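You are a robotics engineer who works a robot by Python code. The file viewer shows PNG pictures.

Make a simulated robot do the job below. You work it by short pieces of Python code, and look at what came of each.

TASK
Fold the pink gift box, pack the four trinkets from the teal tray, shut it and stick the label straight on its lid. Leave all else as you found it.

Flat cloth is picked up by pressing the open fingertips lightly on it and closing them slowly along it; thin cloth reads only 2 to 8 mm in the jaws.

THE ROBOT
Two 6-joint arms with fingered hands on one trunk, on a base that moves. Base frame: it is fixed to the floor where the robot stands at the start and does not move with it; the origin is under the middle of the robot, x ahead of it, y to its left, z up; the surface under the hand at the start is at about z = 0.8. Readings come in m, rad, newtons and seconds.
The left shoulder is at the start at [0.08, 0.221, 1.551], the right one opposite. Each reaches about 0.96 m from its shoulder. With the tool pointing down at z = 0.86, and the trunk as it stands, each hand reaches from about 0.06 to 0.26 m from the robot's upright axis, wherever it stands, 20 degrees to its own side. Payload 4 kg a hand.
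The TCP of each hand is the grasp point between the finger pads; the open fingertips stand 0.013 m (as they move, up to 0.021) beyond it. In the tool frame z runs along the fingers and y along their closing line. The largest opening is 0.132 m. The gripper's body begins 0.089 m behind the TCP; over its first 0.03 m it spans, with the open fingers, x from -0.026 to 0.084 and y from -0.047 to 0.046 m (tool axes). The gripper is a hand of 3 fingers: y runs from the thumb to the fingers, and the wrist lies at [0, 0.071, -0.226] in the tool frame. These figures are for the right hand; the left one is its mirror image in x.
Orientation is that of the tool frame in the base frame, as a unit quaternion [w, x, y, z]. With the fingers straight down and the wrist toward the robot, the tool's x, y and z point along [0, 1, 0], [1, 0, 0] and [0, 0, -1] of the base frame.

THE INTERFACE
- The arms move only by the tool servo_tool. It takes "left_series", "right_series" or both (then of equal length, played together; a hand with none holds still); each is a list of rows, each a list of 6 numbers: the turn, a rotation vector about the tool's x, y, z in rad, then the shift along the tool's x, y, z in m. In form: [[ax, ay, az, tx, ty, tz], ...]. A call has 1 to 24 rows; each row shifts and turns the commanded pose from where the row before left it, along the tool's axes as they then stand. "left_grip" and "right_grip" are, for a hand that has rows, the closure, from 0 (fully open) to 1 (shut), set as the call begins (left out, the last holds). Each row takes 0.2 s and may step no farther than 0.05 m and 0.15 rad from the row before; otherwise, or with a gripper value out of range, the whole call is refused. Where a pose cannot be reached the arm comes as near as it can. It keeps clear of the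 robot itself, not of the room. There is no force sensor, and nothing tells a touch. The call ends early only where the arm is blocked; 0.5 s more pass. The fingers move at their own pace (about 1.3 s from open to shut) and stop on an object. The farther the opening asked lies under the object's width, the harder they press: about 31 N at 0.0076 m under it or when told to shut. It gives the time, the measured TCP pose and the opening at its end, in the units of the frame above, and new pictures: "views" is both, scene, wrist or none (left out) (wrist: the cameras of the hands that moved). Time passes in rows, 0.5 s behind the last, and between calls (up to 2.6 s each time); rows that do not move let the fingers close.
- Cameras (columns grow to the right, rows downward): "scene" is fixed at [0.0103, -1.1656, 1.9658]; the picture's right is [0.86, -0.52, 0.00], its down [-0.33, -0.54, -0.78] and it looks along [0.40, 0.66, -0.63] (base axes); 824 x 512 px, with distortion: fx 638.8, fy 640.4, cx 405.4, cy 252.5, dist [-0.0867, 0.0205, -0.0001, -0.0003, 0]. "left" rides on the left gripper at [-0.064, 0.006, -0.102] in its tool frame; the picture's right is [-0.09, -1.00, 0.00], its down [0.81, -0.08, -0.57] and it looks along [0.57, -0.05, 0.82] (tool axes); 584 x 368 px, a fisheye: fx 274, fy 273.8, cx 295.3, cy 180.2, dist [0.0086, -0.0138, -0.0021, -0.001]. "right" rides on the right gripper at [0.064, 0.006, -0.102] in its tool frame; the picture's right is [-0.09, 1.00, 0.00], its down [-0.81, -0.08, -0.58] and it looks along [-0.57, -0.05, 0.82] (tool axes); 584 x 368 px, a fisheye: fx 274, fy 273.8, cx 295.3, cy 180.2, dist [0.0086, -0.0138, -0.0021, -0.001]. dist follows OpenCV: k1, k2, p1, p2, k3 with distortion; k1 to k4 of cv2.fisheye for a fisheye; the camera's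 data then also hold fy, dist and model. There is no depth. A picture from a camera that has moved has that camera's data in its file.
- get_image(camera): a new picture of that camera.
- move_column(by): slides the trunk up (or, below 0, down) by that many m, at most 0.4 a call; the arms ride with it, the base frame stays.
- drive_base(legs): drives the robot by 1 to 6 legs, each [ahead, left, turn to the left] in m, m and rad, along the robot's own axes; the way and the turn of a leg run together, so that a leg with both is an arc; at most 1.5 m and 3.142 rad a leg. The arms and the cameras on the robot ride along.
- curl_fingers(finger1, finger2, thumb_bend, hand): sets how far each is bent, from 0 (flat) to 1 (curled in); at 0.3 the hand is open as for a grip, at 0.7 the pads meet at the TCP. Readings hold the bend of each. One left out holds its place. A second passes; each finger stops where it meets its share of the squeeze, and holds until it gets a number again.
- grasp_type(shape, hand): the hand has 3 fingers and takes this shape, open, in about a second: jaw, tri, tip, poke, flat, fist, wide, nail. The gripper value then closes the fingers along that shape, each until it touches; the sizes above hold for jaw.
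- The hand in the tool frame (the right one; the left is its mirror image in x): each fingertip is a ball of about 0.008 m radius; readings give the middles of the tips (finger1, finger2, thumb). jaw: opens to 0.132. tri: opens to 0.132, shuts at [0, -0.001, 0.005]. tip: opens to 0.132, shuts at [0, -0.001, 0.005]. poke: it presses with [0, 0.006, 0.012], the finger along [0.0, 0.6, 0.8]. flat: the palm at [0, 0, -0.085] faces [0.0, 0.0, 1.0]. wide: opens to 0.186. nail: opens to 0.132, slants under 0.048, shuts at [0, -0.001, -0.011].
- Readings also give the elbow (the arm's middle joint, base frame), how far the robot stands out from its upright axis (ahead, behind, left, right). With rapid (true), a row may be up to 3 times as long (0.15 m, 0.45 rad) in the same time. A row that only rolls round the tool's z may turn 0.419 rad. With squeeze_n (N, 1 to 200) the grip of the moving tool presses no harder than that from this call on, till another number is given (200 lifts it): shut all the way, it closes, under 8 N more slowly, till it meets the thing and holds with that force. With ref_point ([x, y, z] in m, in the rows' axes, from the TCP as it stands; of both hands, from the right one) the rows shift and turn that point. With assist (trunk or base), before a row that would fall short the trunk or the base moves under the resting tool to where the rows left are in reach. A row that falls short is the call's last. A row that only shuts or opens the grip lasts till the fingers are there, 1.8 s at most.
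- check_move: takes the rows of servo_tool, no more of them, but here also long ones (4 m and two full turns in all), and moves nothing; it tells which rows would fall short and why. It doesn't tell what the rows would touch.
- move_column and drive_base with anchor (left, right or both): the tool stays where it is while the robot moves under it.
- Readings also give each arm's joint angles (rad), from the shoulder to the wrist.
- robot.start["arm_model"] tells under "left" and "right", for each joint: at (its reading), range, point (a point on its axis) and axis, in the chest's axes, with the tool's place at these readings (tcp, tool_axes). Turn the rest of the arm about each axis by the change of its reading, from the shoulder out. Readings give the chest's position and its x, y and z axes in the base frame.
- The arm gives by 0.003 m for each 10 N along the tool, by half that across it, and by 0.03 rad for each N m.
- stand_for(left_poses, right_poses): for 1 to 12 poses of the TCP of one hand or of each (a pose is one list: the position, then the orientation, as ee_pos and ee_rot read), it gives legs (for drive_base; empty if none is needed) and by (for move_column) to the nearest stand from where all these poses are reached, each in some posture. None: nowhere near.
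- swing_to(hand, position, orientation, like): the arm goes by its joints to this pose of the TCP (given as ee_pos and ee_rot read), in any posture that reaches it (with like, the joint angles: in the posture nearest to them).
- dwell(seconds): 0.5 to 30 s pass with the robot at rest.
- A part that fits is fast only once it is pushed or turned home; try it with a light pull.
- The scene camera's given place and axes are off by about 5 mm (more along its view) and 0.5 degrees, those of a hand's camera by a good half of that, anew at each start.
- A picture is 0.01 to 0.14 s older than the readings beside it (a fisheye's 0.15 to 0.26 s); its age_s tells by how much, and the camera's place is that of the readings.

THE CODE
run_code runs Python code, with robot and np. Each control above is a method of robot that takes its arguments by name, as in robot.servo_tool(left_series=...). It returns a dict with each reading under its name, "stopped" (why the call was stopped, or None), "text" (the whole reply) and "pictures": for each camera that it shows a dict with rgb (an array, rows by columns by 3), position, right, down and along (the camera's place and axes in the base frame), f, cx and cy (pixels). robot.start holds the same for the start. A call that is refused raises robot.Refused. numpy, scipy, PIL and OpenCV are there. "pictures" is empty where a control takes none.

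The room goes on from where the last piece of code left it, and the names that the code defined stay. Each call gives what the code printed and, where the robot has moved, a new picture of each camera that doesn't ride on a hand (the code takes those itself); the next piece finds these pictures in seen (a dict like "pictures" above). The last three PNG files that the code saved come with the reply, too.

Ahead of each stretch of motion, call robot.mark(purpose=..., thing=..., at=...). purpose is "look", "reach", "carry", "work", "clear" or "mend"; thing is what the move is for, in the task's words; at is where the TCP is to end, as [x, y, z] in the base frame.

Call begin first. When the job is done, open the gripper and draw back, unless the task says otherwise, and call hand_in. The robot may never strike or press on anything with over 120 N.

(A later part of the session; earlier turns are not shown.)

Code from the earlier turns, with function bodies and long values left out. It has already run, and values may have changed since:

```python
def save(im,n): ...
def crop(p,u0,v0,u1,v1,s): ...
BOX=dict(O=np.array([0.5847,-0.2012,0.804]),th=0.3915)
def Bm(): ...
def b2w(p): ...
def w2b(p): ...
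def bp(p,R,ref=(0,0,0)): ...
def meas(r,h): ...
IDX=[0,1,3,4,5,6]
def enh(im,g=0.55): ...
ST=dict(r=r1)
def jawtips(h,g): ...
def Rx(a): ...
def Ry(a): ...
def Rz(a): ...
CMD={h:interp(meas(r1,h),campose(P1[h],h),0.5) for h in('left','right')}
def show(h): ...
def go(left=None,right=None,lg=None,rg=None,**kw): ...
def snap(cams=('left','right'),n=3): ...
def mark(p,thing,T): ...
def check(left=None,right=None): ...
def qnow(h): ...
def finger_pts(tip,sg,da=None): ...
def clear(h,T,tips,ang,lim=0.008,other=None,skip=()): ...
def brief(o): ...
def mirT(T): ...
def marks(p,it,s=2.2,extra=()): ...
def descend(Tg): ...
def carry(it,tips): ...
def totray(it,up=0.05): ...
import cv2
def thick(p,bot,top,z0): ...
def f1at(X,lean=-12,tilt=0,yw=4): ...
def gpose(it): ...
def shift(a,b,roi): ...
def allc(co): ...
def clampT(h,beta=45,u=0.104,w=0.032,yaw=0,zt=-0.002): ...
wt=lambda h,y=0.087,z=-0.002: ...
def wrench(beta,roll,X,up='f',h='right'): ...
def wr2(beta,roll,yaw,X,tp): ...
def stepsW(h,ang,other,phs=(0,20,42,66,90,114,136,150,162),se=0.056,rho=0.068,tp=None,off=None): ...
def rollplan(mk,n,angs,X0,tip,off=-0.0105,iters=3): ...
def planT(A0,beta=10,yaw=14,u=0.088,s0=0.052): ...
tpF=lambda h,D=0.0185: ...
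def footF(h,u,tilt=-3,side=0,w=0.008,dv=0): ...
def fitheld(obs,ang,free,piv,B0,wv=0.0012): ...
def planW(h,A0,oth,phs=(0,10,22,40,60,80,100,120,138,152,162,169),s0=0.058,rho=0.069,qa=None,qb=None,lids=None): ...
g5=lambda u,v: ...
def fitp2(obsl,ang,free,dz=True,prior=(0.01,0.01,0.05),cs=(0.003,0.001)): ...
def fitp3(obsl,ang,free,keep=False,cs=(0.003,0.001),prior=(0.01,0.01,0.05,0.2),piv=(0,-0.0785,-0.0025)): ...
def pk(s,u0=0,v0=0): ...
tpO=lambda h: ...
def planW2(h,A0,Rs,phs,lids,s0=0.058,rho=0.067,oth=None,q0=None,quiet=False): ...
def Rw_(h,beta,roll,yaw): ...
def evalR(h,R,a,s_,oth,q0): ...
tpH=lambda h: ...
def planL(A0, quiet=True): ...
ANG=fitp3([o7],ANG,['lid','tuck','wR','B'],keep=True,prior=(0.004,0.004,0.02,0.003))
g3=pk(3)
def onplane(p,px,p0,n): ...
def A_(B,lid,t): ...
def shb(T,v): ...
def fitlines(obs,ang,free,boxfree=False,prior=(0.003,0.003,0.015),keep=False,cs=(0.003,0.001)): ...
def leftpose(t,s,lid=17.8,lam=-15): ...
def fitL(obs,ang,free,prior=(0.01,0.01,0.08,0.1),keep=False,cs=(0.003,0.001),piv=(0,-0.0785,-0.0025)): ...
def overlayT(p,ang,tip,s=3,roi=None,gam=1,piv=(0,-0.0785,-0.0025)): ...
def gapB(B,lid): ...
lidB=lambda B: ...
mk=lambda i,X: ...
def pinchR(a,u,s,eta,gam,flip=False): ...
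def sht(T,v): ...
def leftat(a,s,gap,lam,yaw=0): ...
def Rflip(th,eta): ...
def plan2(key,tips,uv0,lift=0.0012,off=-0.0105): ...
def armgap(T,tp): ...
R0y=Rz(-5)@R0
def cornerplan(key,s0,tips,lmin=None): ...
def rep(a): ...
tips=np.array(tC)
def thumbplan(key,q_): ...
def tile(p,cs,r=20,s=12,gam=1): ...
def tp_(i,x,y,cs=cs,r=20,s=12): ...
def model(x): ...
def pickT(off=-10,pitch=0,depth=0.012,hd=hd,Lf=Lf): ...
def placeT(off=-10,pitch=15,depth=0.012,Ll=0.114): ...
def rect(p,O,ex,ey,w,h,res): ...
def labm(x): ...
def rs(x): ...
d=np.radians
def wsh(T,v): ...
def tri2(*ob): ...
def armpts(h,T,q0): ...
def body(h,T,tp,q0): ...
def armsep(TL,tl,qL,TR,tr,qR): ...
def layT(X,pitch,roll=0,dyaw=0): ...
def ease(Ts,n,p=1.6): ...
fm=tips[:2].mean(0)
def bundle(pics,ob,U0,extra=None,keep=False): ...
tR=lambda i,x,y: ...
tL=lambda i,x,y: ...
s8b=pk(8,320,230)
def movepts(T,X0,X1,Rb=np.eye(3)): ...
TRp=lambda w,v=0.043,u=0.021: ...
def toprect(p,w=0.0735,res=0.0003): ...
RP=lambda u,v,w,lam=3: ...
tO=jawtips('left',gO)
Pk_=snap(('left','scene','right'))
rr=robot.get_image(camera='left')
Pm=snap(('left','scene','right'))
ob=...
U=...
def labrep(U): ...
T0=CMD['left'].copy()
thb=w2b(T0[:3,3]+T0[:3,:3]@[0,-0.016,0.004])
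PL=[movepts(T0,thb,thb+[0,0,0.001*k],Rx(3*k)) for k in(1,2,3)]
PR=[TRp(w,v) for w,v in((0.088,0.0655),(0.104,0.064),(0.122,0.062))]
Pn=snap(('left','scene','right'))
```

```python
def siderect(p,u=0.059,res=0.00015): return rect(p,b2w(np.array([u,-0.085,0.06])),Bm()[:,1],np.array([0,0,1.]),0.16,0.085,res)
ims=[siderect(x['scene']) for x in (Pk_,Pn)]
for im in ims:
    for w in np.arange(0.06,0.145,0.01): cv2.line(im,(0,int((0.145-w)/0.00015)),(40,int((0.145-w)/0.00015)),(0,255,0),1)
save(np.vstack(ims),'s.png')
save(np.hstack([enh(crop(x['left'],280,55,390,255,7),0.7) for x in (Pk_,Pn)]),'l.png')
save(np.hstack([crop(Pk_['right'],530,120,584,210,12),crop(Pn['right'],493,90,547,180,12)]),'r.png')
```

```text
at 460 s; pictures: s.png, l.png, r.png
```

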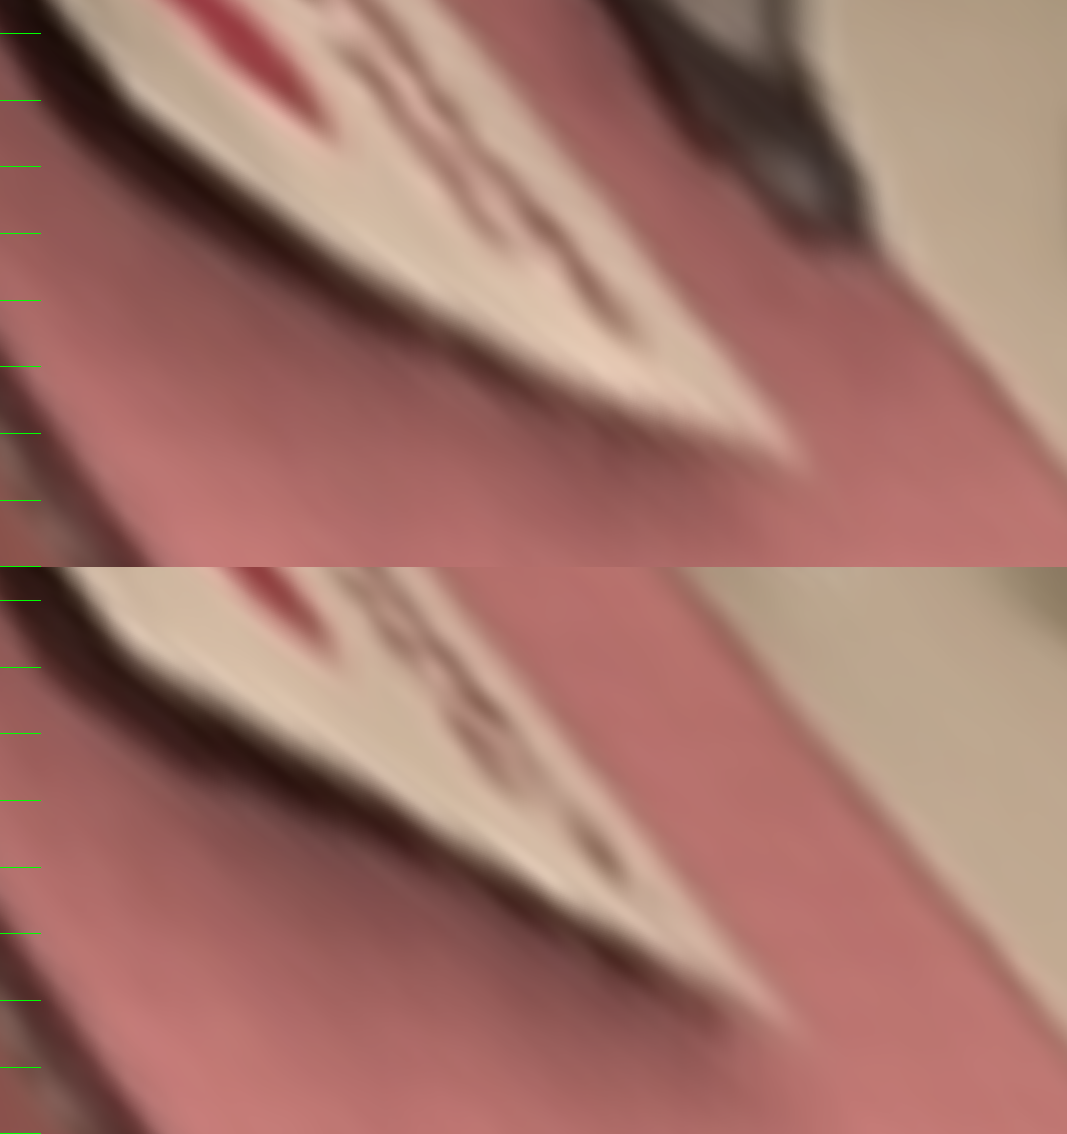

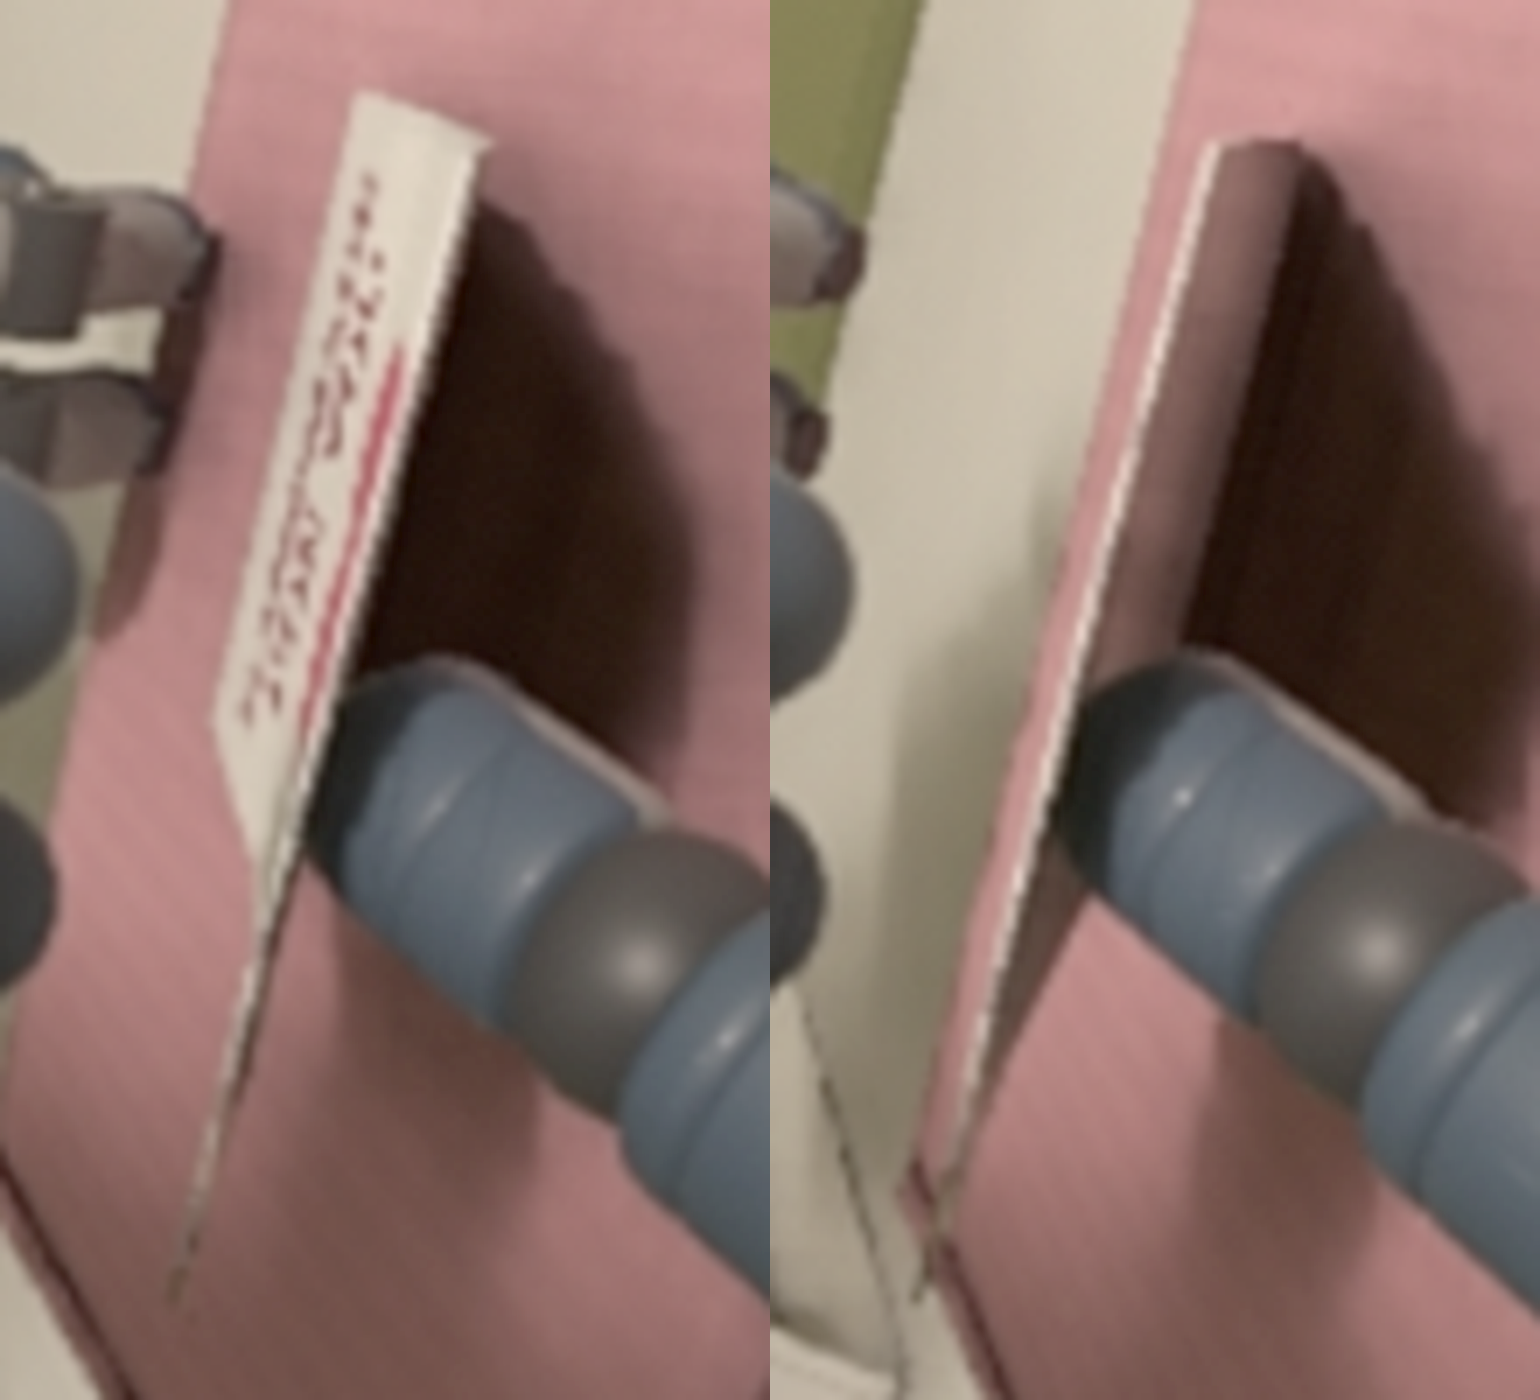

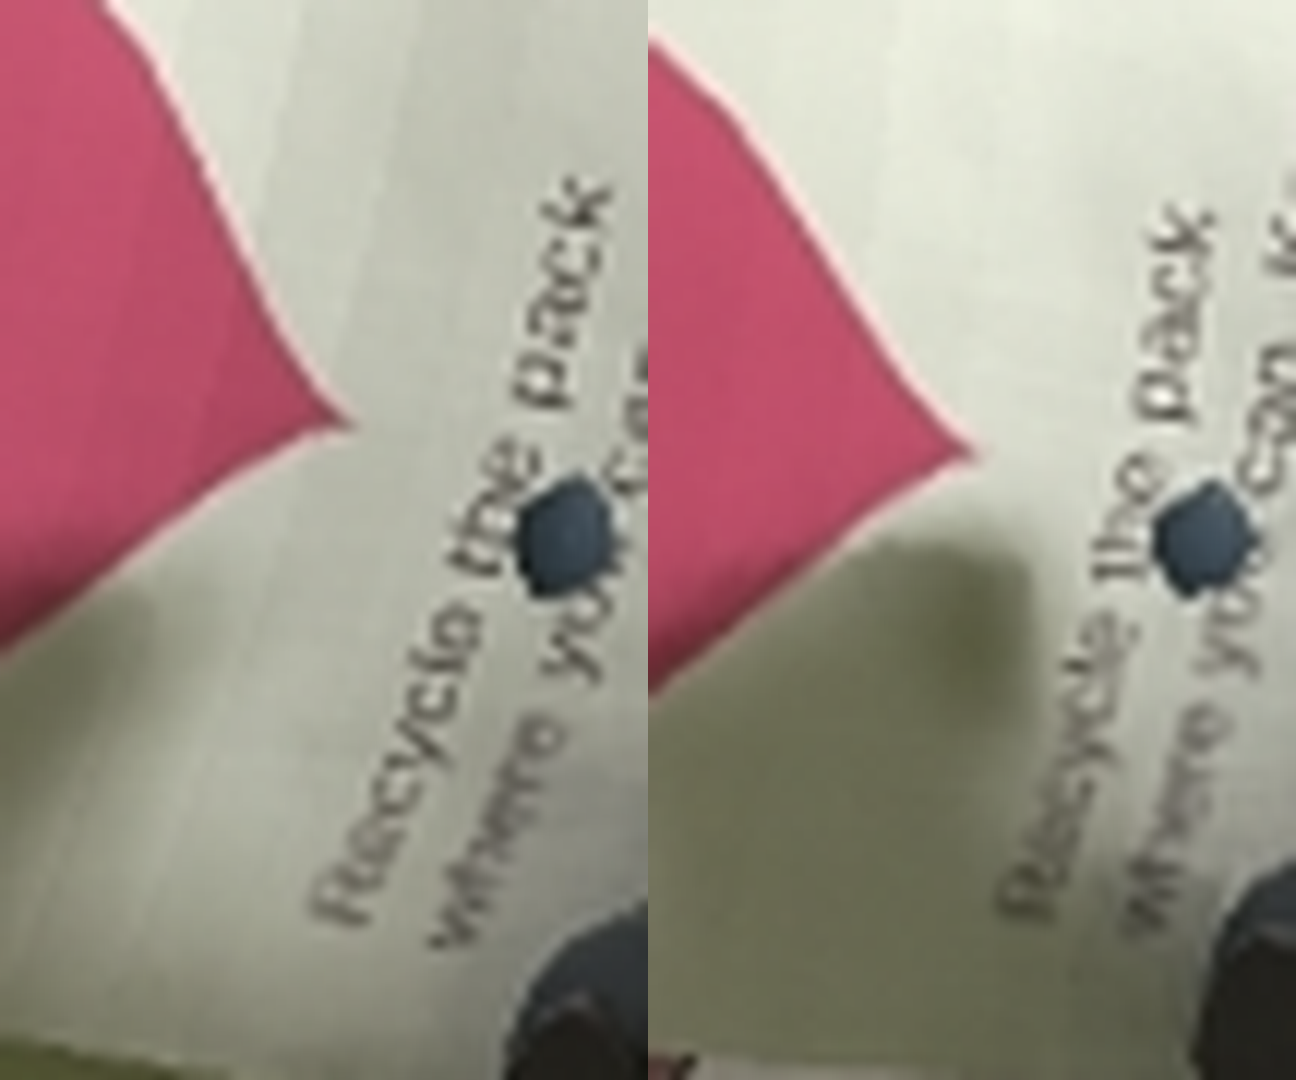

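```python
T0=CMD['left'].copy();thb=w2b(T0[:3,3]+T0[:3,:3]@[0,-0.016,0.004]);print(thb)
PL=[movepts(T0,thb,thb+[0,dv,dw],Rz(ya)@Rx(rx)) for dv,dw,ya,rx in((0.001,0.006,0,0.5),(0.004,0.012,-0.2,1),(0.012,0.016,-0.4,1),(0.021,0.016,-0.7,1),(0.027,0.014,-0.8,1))]
for T in PL: print(brief(clear('left',T,tO,ANG,0.03)),armsep(T,tO,qnow('left')[IDX],CMD['right'],tips,qnow('right')[IDX])[:3])
check(left=PL)
mark('mend','label',PL[-1])
go(left=PL)
Po=snap(('left','scene','right'))
save(crop(Po['left'],0,0,584,368,3),'l.png')
save(crop(Po['right'],0,0,584,368,3),'r.png')
save(crop(Po['scene'],320,230,470,380,8),'s.png')
```

```text
[ 0.0173 -0.0557  0.1141]
F:th_1=25@None lid:th_1=24@None tuck:th_1=24@None (41, 'fore', 'fore')
F:th_1=29@None lid:th_1=29@None tuck:th_1=29@None (39, 'fore', 'fore')
clear (36, 'fore', 'fore')
F:th_1=28@None lid:th_1=28@None tuck:th_1=28@None (36, 'fore', 'fore')
F:th_1=26@None lid:th_1=24@None tuck:th_1=24@None (38, 'fore', 'fore')
every row is in reach
left fingertips at the last pose, as now bent (base frame): [[0.562, -0.221, 0.966], [0.556, -0.198, 0.963], [0.552, -0.215, 0.936]]
left t 461.4 tcp [ 0.0157 -0.0311  0.1481] err mm [ 0.6 -2.   3.6] deg [-0.1 -0.2  0.2] gap 0.0142 q [-0.71 -0.19  1.81 -0.42 -1.06  0.9 ] 
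   tips tool [[-12.2, 15.1, 5.9], [11.2, 14.1, 4.5], [-0.6, -16.6, 3.0]] box [[27.1, -23.7, 163.2], [4.0, -22.3, 159.4], [18.5, -31.8, 131.5]]
at 462 s; pictures: scene, l.png, r.png, s.png
```

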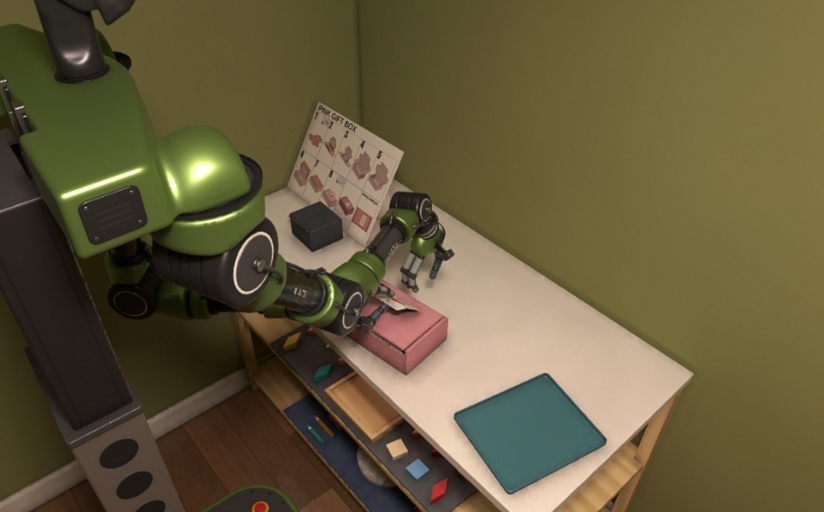

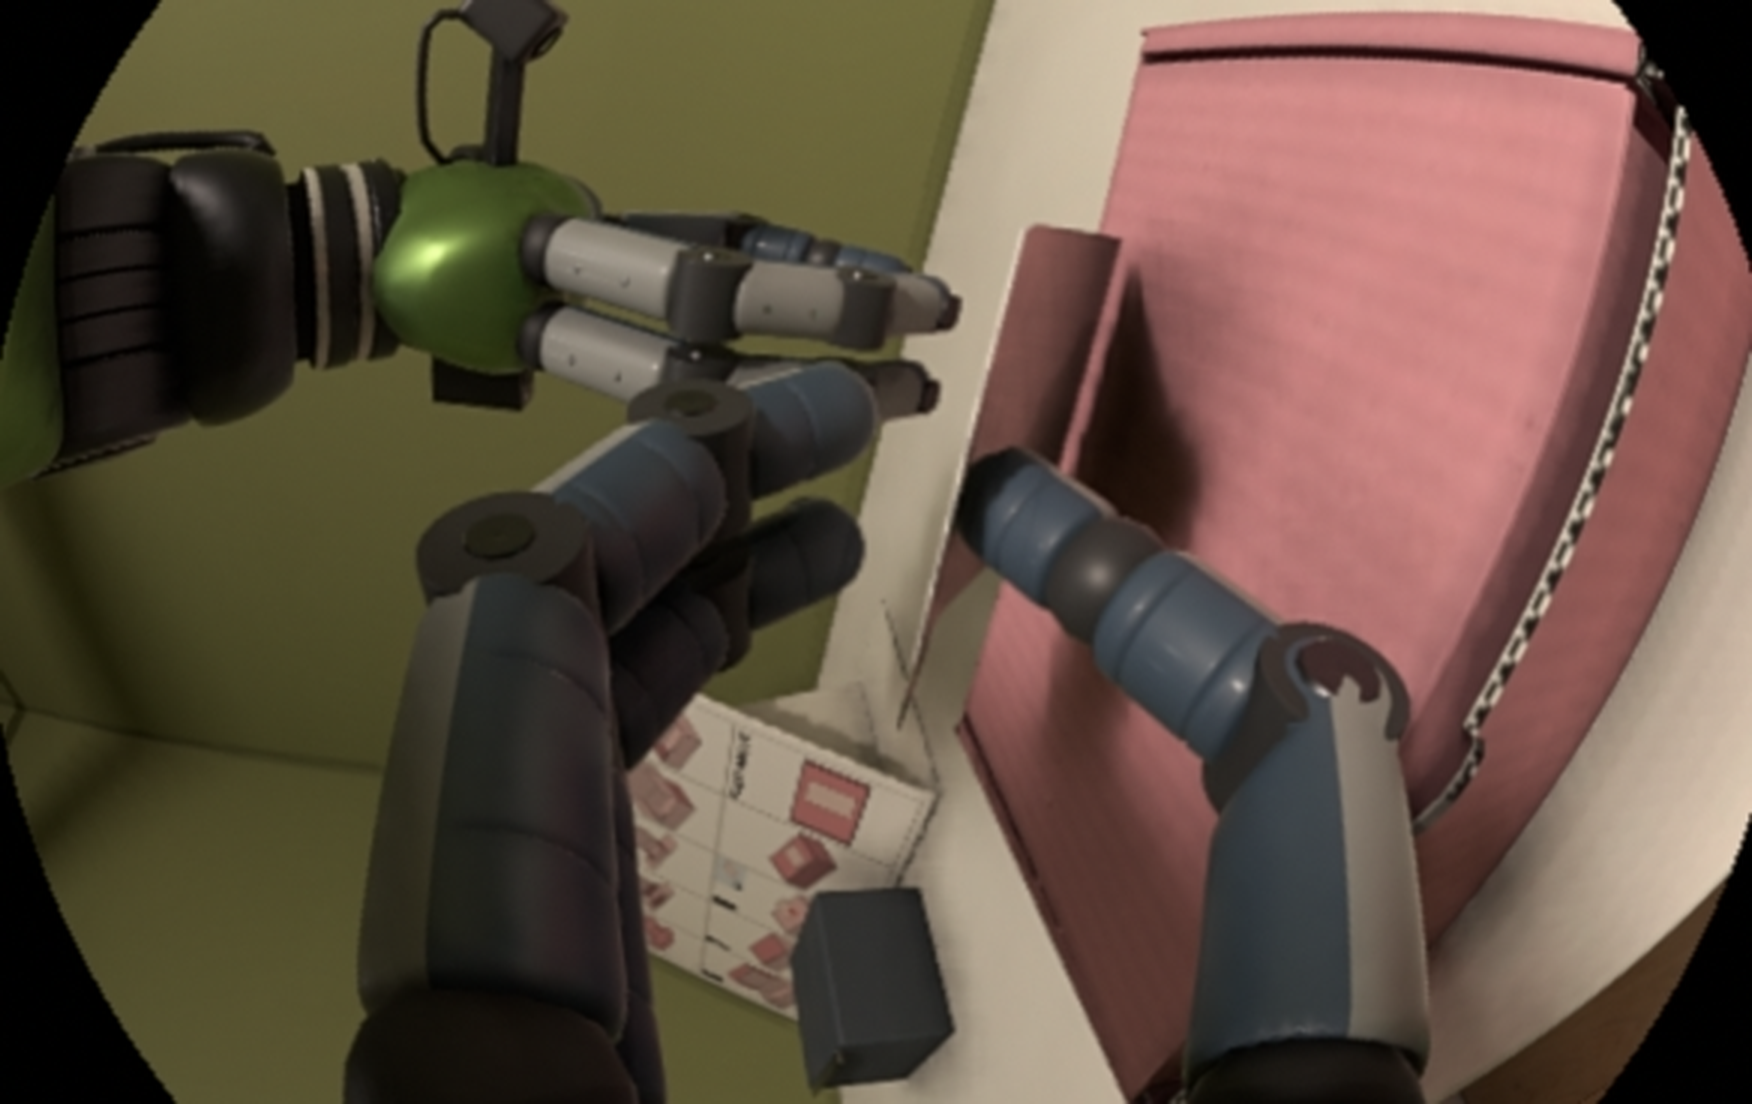

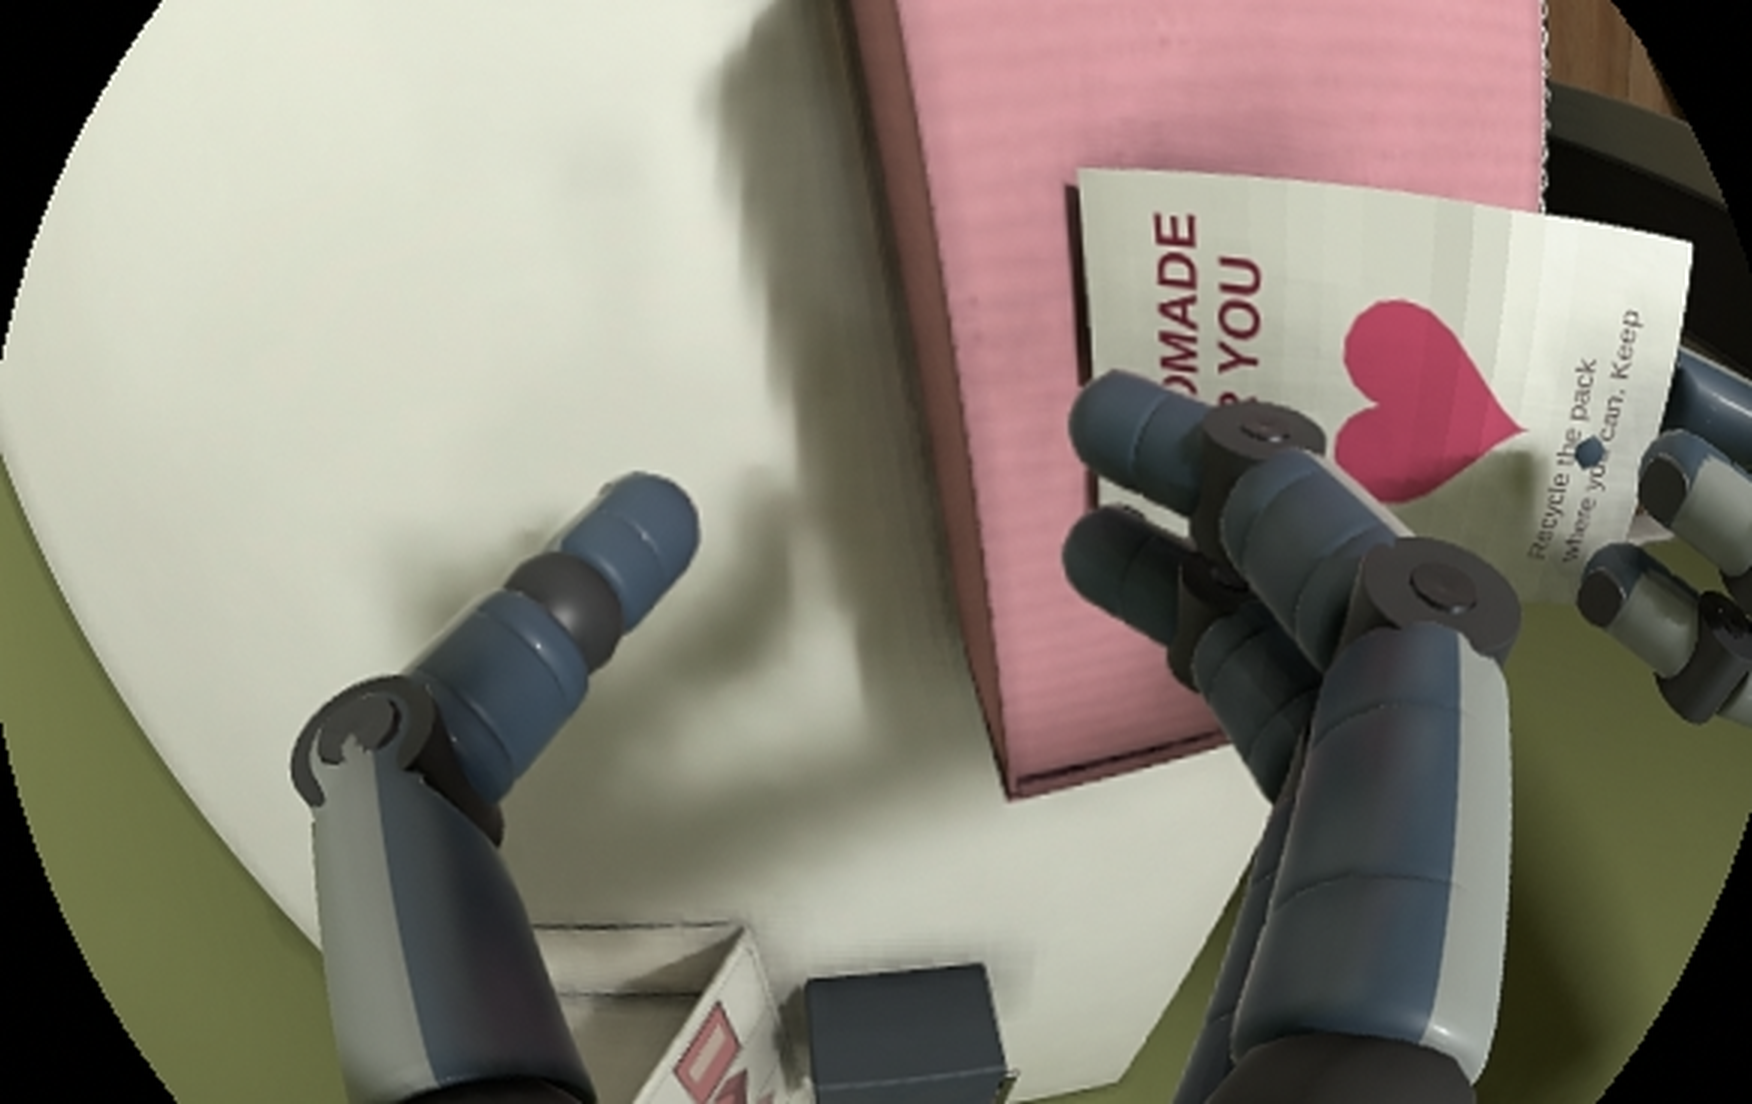

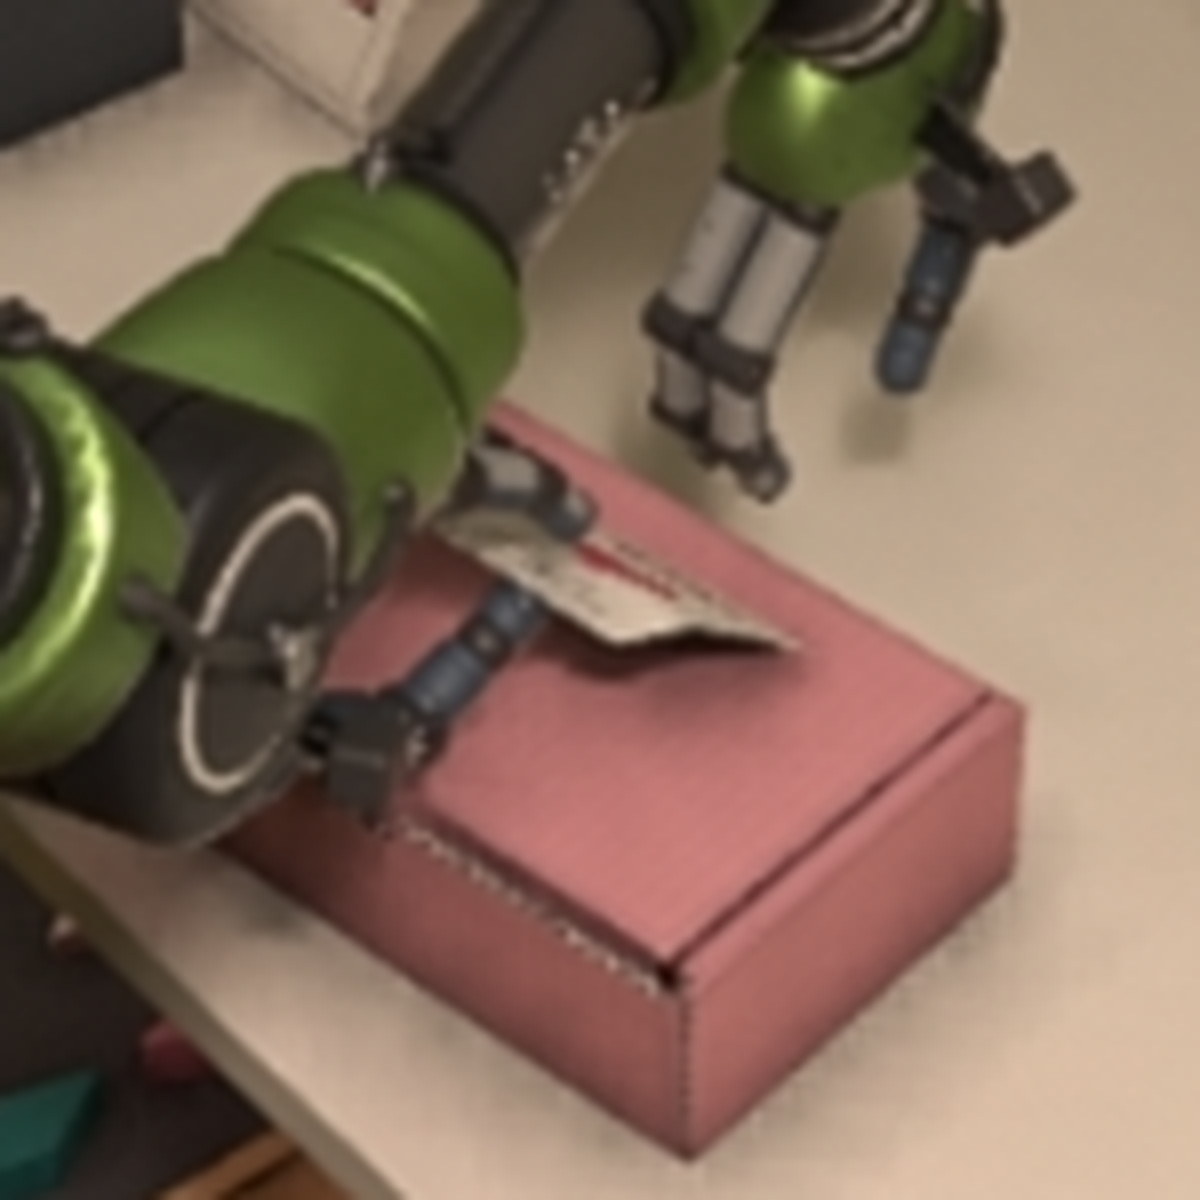

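```python
ob=[(0,'BR',g3(1077,168)),(0,'FR',g3(1693,242)),(0,'lBL',g3(1018,779)),(0,'wBL',g3(1008,801)),(0,('lBL','lFL'),g3(1190,737)),
(0,('lBR','lBL'),g3(897,20)),(0,('lBR','lBL'),g3(963,400)),(0,('lFR','lFL'),g3(1538,100)),(0,('BR','BL'),g3(1091,370)),(0,('BR','BL'),g3(1098,495)),
(1,'BR',g3(1121,240)),(1,'FR',g3(1027,226)),(1,'FL',g3(898,728)),(1,'lBR',g3(1143,65)),(1,'wBR',g3(1143,33)),(1,'lFR',g3(1628,90)),(1,'lBL',g3(966,715)),(1,'lFL',g3(1130,1098)),
(2,'FR',s8b(620,646)),(2,'BR',s8b(808,650)),(2,'FL',s8b(432,522)),(2,'bFR',s8b(692,1161)),(2,'bBR',s8b(1013,875)),(2,'wBR',s8b(1027,708)),(2,'lFR',s8b(668,965)),(2,'lBR',s8b(990,692))]
U=bundle([Po['right'],Po['left'],Po['scene']],ob,dict(BR=[0.058,0.05,0.078],BL=[-0.019,0.05,0.078],FR=[0.058,-0.045,0.14],FL=[-0.019,-0.045,0.14]),extra=lambda m:[(np.linalg.norm(m['BR']-m['BL'])-0.0765)/0.001,(np.linalg.norm(m['FR']-m['FL'])-0.0765)/0.001,(m['BR'][2]-m['BL'][2]-m['FR'][2]+m['FL'][2])/0.002])
labrep(U)
for g_ in(0,0.3,0.58,0.9): 
    tp=jawtips('right',g_);Pp=finger_pts(tp[0],1);e=Pp[3]-Pp[2];print(g_,'distal slant',np.degrees(np.arctan2(-e[1],e[2])).round(1))
save(siderect(Po['scene']),'s.png')
```

```text
box moved [0.7 0.2 0. ] th 18.23 res [ 0.4  0.6  0.6  1.3  0.2  0.6  0.6 -0.7  0.4 -0.2  0.6  0.4  0.2  1.5  0.2  0.5  0.4  1.6  0.8  0.7  2.   1.2  0.6  0.8  0.4  0.2]
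{'BR': [0.0592, 0.0491, 0.0799], 'BL': [-0.0173, 0.0502, 0.0796], 'FR': [0.0589, -0.0419, 0.1449], 'FL': [-0.0179, -0.0404, 0.1446]}
far edge yaw -0.82 roll 0.23 len 0.0765 mid [0.021  0.0496 0.0797]
R edge yaw -0.18 len 0.1118
L edge yaw -0.42 len 0.1115
0 distal slant -15.0
0.3 distal slant 7.2
0.58 distal slant 24.1
0.9 distal slant 32.4
at 462 s; pictures: s.png
```

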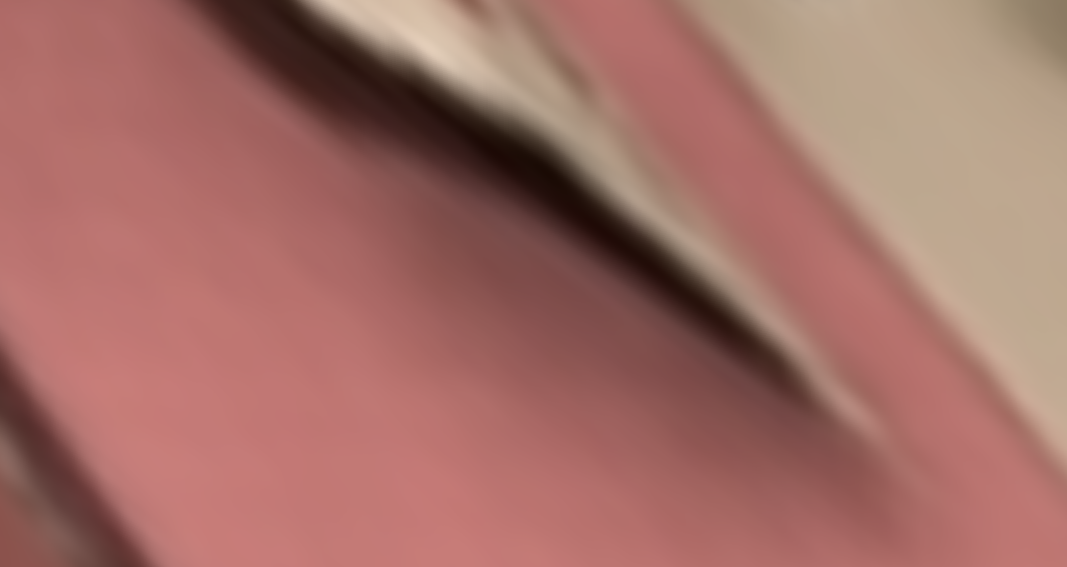

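```python
tR0=jawtips('right',0.0);fm0=tR0[:2].mean(0)
thT=np.array([0,-0.016,0.004])
T0=CMD['left'].copy();eLb=w2b(meas(ST['r'],'left')[:3,3])-w2b(T0[:3,3]);print(eLb)
thb=w2b(T0[:3,3]+T0[:3,:3]@thT);print('thumb cmd',thb)
Xb=(U['FR']+U['FL'])/2;print('near mid',Xb)
def ballpos(al_,be):
    v=0.0577-0.0385-0.0385*np.cos(d(be))-0.021*np.cos(d(al_))-0.007*np.sin(d(al_));w=0.0745+0.0385*np.sin(d(be))+0.021*np.sin(d(al_))-0.007*np.cos(d(al_))
    return np.array([0.0175,v,w])
for pit,be in((30,20),(35,14),(40,10),(45,8),(50,8),(55,8)):
    X=ballpos(pit+12,be);TL=movepts(T0,thb,X,Rz(0.4)@Rx(-(pit-12.5)));out=[]
    for lam,roll in((-7,0),(-15,0),(-22,0),(-15,10),(-10,20)):
        TR=bp([0.021,0.042,0.079],Ry(roll)@Rx(lam)@R0y,fm0);s_=armsep(TL,tO,qnow('left')[IDX],TR,tR0,qnow('right')[IDX]);out.append((s_[0],s_[1],s_[2]))
        if pit==30: print(lam,roll,s_[4].round(2),brief(clear('right',TR,tR0,ANG,0.03)))
    print(pit,X.round(4),brief(clear('left',TL,tO,ANG,0.02)),s_[3].round(2),out)
```

```text
[ 0.0006 -0.002   0.0036]
thumb cmd [ 0.0173 -0.0287  0.1281]
near mid [ 0.0205 -0.0412  0.1447]
-7 0 [-0.43  0.68  0.76 -0.24 -0.91 -2.72] B:f2_2=21@None lid:f1_tip=-4@None
-15 0 [-0.41  0.96  0.21 -0.22 -0.76 -2.7 ] B:f2_2=20@None lid:f2_tip=-4@None
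-22 0 [-0.4   0.95  0.21 -0.17 -0.81 -2.74] B:f2_2=18@None lid:f2_tip=-4@None table:th_tip=18@None
-15 10 [-0.35  0.87  0.38  0.04 -0.8  -2.87] B:f1_2=20@None lid:f1_tip=-5@None
-10 20 [-0.3   0.69  0.7   0.25 -0.84 -2.96] B:f1_2=20@None lid:f1_tip=-8@None
30 [ 0.0175 -0.0373  0.0965] F:th_1=12@None lid:th_1=9@None tuck:th_1=9@None [-0.62 -0.12  1.81 -0.13 -1.31  0.76] [(23, 'fore', 'fore'), (59, 'f2_tip', 'f2_2'), (60, 'f2_tip', 'f2_2'), (58, 'f2_tip', 'f2_2'), (57, 'f2_tip', 'f2_2')]
35 [ 0.0175 -0.0376  0.0944] F:th_1=13@None lid:th_1=9@None tuck:th_1=10@None [-0.59 -0.09  1.81 -0.05 -1.4   0.72] [(13, 'fore', 'fore'), (56, 'f2_tip', 'f2_2'), (57, 'f2_tip', 'f2_2'), (55, 'f2_tip', 'f2_2'), (53, 'fore', 'fore')]
40 [ 0.0175 -0.0372  0.0934] F:th_1=16@None lid:th_2=9@None tuck:th_1=12@None [-0.55 -0.05  1.81  0.02 -1.49  0.7 ] [(4, 'fore', 'fore'), (46, 'fore', 'fore'), (49, 'fore', 'fore'), (48, 'fore', 'fore'), (47, 'fore', 'fore')]
45 [ 0.0175 -0.0362  0.0937] lid:th_2=10@None tuck:th_1=15@None [-0.52 -0.01  1.79  0.08 -1.59  0.68] [(-2, 'fore', 'fore'), (32, 'fore', 'fore'), (34, 'fore', 'fore'), (37, 'fore', 'fore'), (42, 'fore', 'fore')]
50 [ 0.0175 -0.035   0.0951] lid:th_tip=11@None tuck:th_1=20@None [-0.48  0.04  1.77  0.14 -1.68  0.67] [(-6, 'fore', 'fore'), (20, 'fore', 'fore'), (21, 'fore', 'fore'), (28, 'fore', 'fore'), (41, 'fore', 'fore')]
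55 [ 0.0175 -0.0336  0.0965] lid:th_tip=13@None [-0.45  0.08  1.73  0.2  -1.76  0.66] [(-16, 'fore', 'fore'), (10, 'fore', 'fore'), (12, 'fore', 'fore'), (23, 'fore', 'fore'), (42, 'fore', 'fore')]
at 462 s; pictures: none, as the robot has not moved
```

```python
seg=0.0377
h2=Xb+[0,seg*np.cos(d(24)),-seg*np.sin(d(24))];fe=np.array([0.020,0.0565,0.0738])
fm_=(U['BR']+U['BL'])/2;e=h2-fm_;rad_=np.hypot(e[1],e[2]);a0=np.degrees(np.arctan2(e[2],-e[1]));print(h2,rad_,a0)
T0=CMD['left'].copy()
def lay2(a,dp): return movepts(T0,h2,fe+[0,-0.075*np.cos(d(a)),0.075*np.sin(d(a))],Rz(0.4)@Rx(-dp))
PL=[shb(T0,[-0.0003,0.004,-0.001]),lay2(a0,0)]+[lay2(a,dp) for a,dp in((36,2),(30,6),(24,10.5),(18,15),(13,19.5),(9,23),(6.8,25.5))]
gR0=0.08;tR0=jawtips('right',gR0);fm0=tR0[:2].mean(0)
RP0=lambda u,v,w,lam=-9,roll=3:bp([u,v,w],Ry(roll)@Rx(lam)@R0y,fm0)
TRa_=RP0(0.021,0.044,0.122);TRb_=RP0(0.021,0.041,0.096)
PR=ease([CMD['right'],TRa_],4)+ease([TRa_,TRb_],5)
for A_l,A_r in zip(PL,PR):
    s_=armsep(A_l,tO,qnow('left')[IDX],A_r,tR0,qnow('right')[IDX])
    print(w2b(A_l[:3,3]+A_l[:3,:3]@thT).round(4),brief(clear('left',A_l,tO,ANG,0.02)),s_[:3],s_[4].round(2),w2b(A_r[:3,3]+A_r[:3,:3]@fm0).round(3))
check(left=PL+[PL[-1]],right=PR+[RP0(0.021,0.041,0.076)])
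```

```text
[ 0.0205 -0.0067  0.1294] 0.07512792614756447 41.40007236533245
[ 0.017  -0.0247  0.1271] clear (38, 'f2_tip', 'f2_2') [-0.43  0.6   1.04 -0.2  -1.11 -2.76] [0.018 0.032 0.125]
[ 0.017  -0.0217  0.1221] lid:th_1=17@None tuck:th_1=17@None (39, 'f2_tip', 'f2_2') [-0.42  0.62  1.   -0.18 -1.09 -2.77] [0.019 0.036 0.124]
[ 0.017  -0.0262  0.1174] F:th_1=17@None lid:th_1=15@None tuck:th_1=15@None (46, 'f2_tip', 'f2_2') [-0.41  0.64  0.96 -0.16 -1.08 -2.78] [0.02  0.041 0.123]
[ 0.017  -0.0304  0.1123] F:th_1=16@None lid:th_1=15@None tuck:th_1=15@None (47, 'fore', 'fore') [-0.41  0.66  0.93 -0.15 -1.07 -2.78] [0.021 0.044 0.122]
[ 0.017  -0.0339  0.107 ] F:th_1=16@None lid:th_1=14@None tuck:th_1=14@None (40, 'fore', 'fore') [-0.41  0.66  0.92 -0.15 -1.06 -2.78] [0.021 0.044 0.118]
[ 0.017  -0.0364  0.1014] F:th_1=15@None lid:th_1=12@None tuck:th_1=12@None (32, 'fore', 'fore') [-0.41  0.66  0.9  -0.15 -1.04 -2.78] [0.021 0.043 0.112]
[ 0.017  -0.0377  0.0968] F:th_1=13@None lid:th_1=10@None tuck:th_1=10@None (26, 'fore', 'fore') [-0.41  0.66  0.88 -0.15 -1.02 -2.77] [0.021 0.042 0.106]
[ 0.017  -0.0383  0.0929] F:th_1=12@None lid:th_1=8@None tuck:th_1=8@None (21, 'fore', 'fore') [-0.41  0.66  0.86 -0.15 -1.   -2.77] [0.021 0.041 0.1  ]
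[ 0.017  -0.0384  0.091 ] F:th_1=12@None lid:th_2=7@None tuck:th_1=8@None (16, 'fore', 'fore') [-0.41  0.66  0.85 -0.15 -0.99 -2.77] [0.021 0.041 0.096]
every row is in reach
left fingertips at the last pose, as now bent (base frame): [[0.564, -0.22, 0.923], [0.557, -0.198, 0.919], [0.543, -0.218, 0.898]]
right fingertips at the last pose, as now bent (base frame): [[0.656, -0.2, 0.877], [0.651, -0.177, 0.878], [0.723, -0.172, 0.867]]
at 462 s; pictures: scene
```

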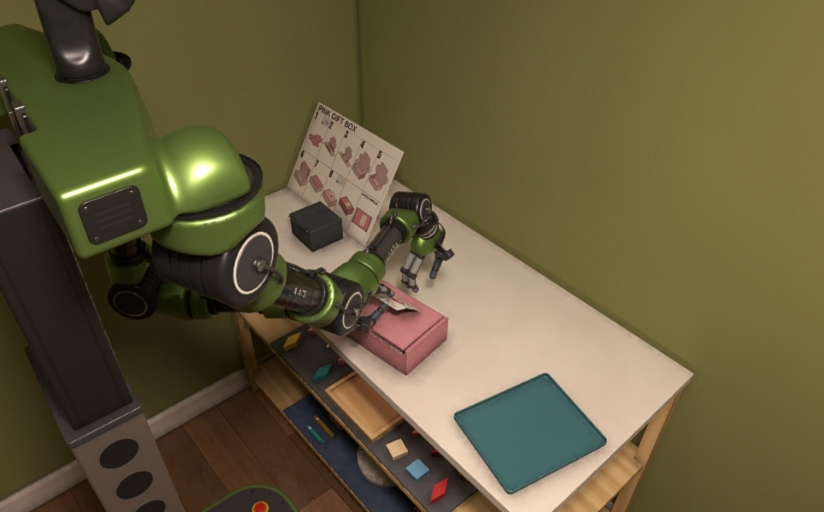

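```python
mark('mend','label',PL[-1])
go(left=PL,right=PR,rg=gR0)
Pp_=snap(('left','scene','right'))
save(crop(Pp_['left'],0,0,584,368,3),'l.png')
save(crop(Pp_['right'],0,0,584,368,3),'r.png')
save(crop(Pp_['scene'],320,230,470,380,8),'s.png')
```

```text
left t 464.1 tcp [ 0.0153 -0.0328  0.1083] err mm [ 0.6 -1.   2.4] deg [-0.  -0.3 -0.3] gap 0.0148 q [-0.56 -0.07  1.81 -0.   -1.45  0.7 ] 
   tips tool [[-12.2, 15.1, 5.9], [11.2, 14.1, 4.5], [-0.6, -16.6, 3.0]] box [[26.7, -19.6, 118.8], [3.6, -19.9, 114.7], [18.1, -40.6, 93.6]]
right t 464.1 tcp [0.027  0.1088 0.0908] err mm [ 0.3 -0.6  0.9] deg [0.1 0.2 0. ] gap 0.1229 q [-0.4   0.66  0.86 -0.15 -0.99 -2.77] 
   tips tool [[11.6, 68.1, 5.2], [-12.2, 69.0, 5.4], [-0.6, -69.4, 4.8]] box [[32.9, 40.0, 95.9], [9.1, 41.1, 96.9], [31.5, 176.5, 75.1]]
at 464 s; pictures: scene, l.png, r.png, s.png
```

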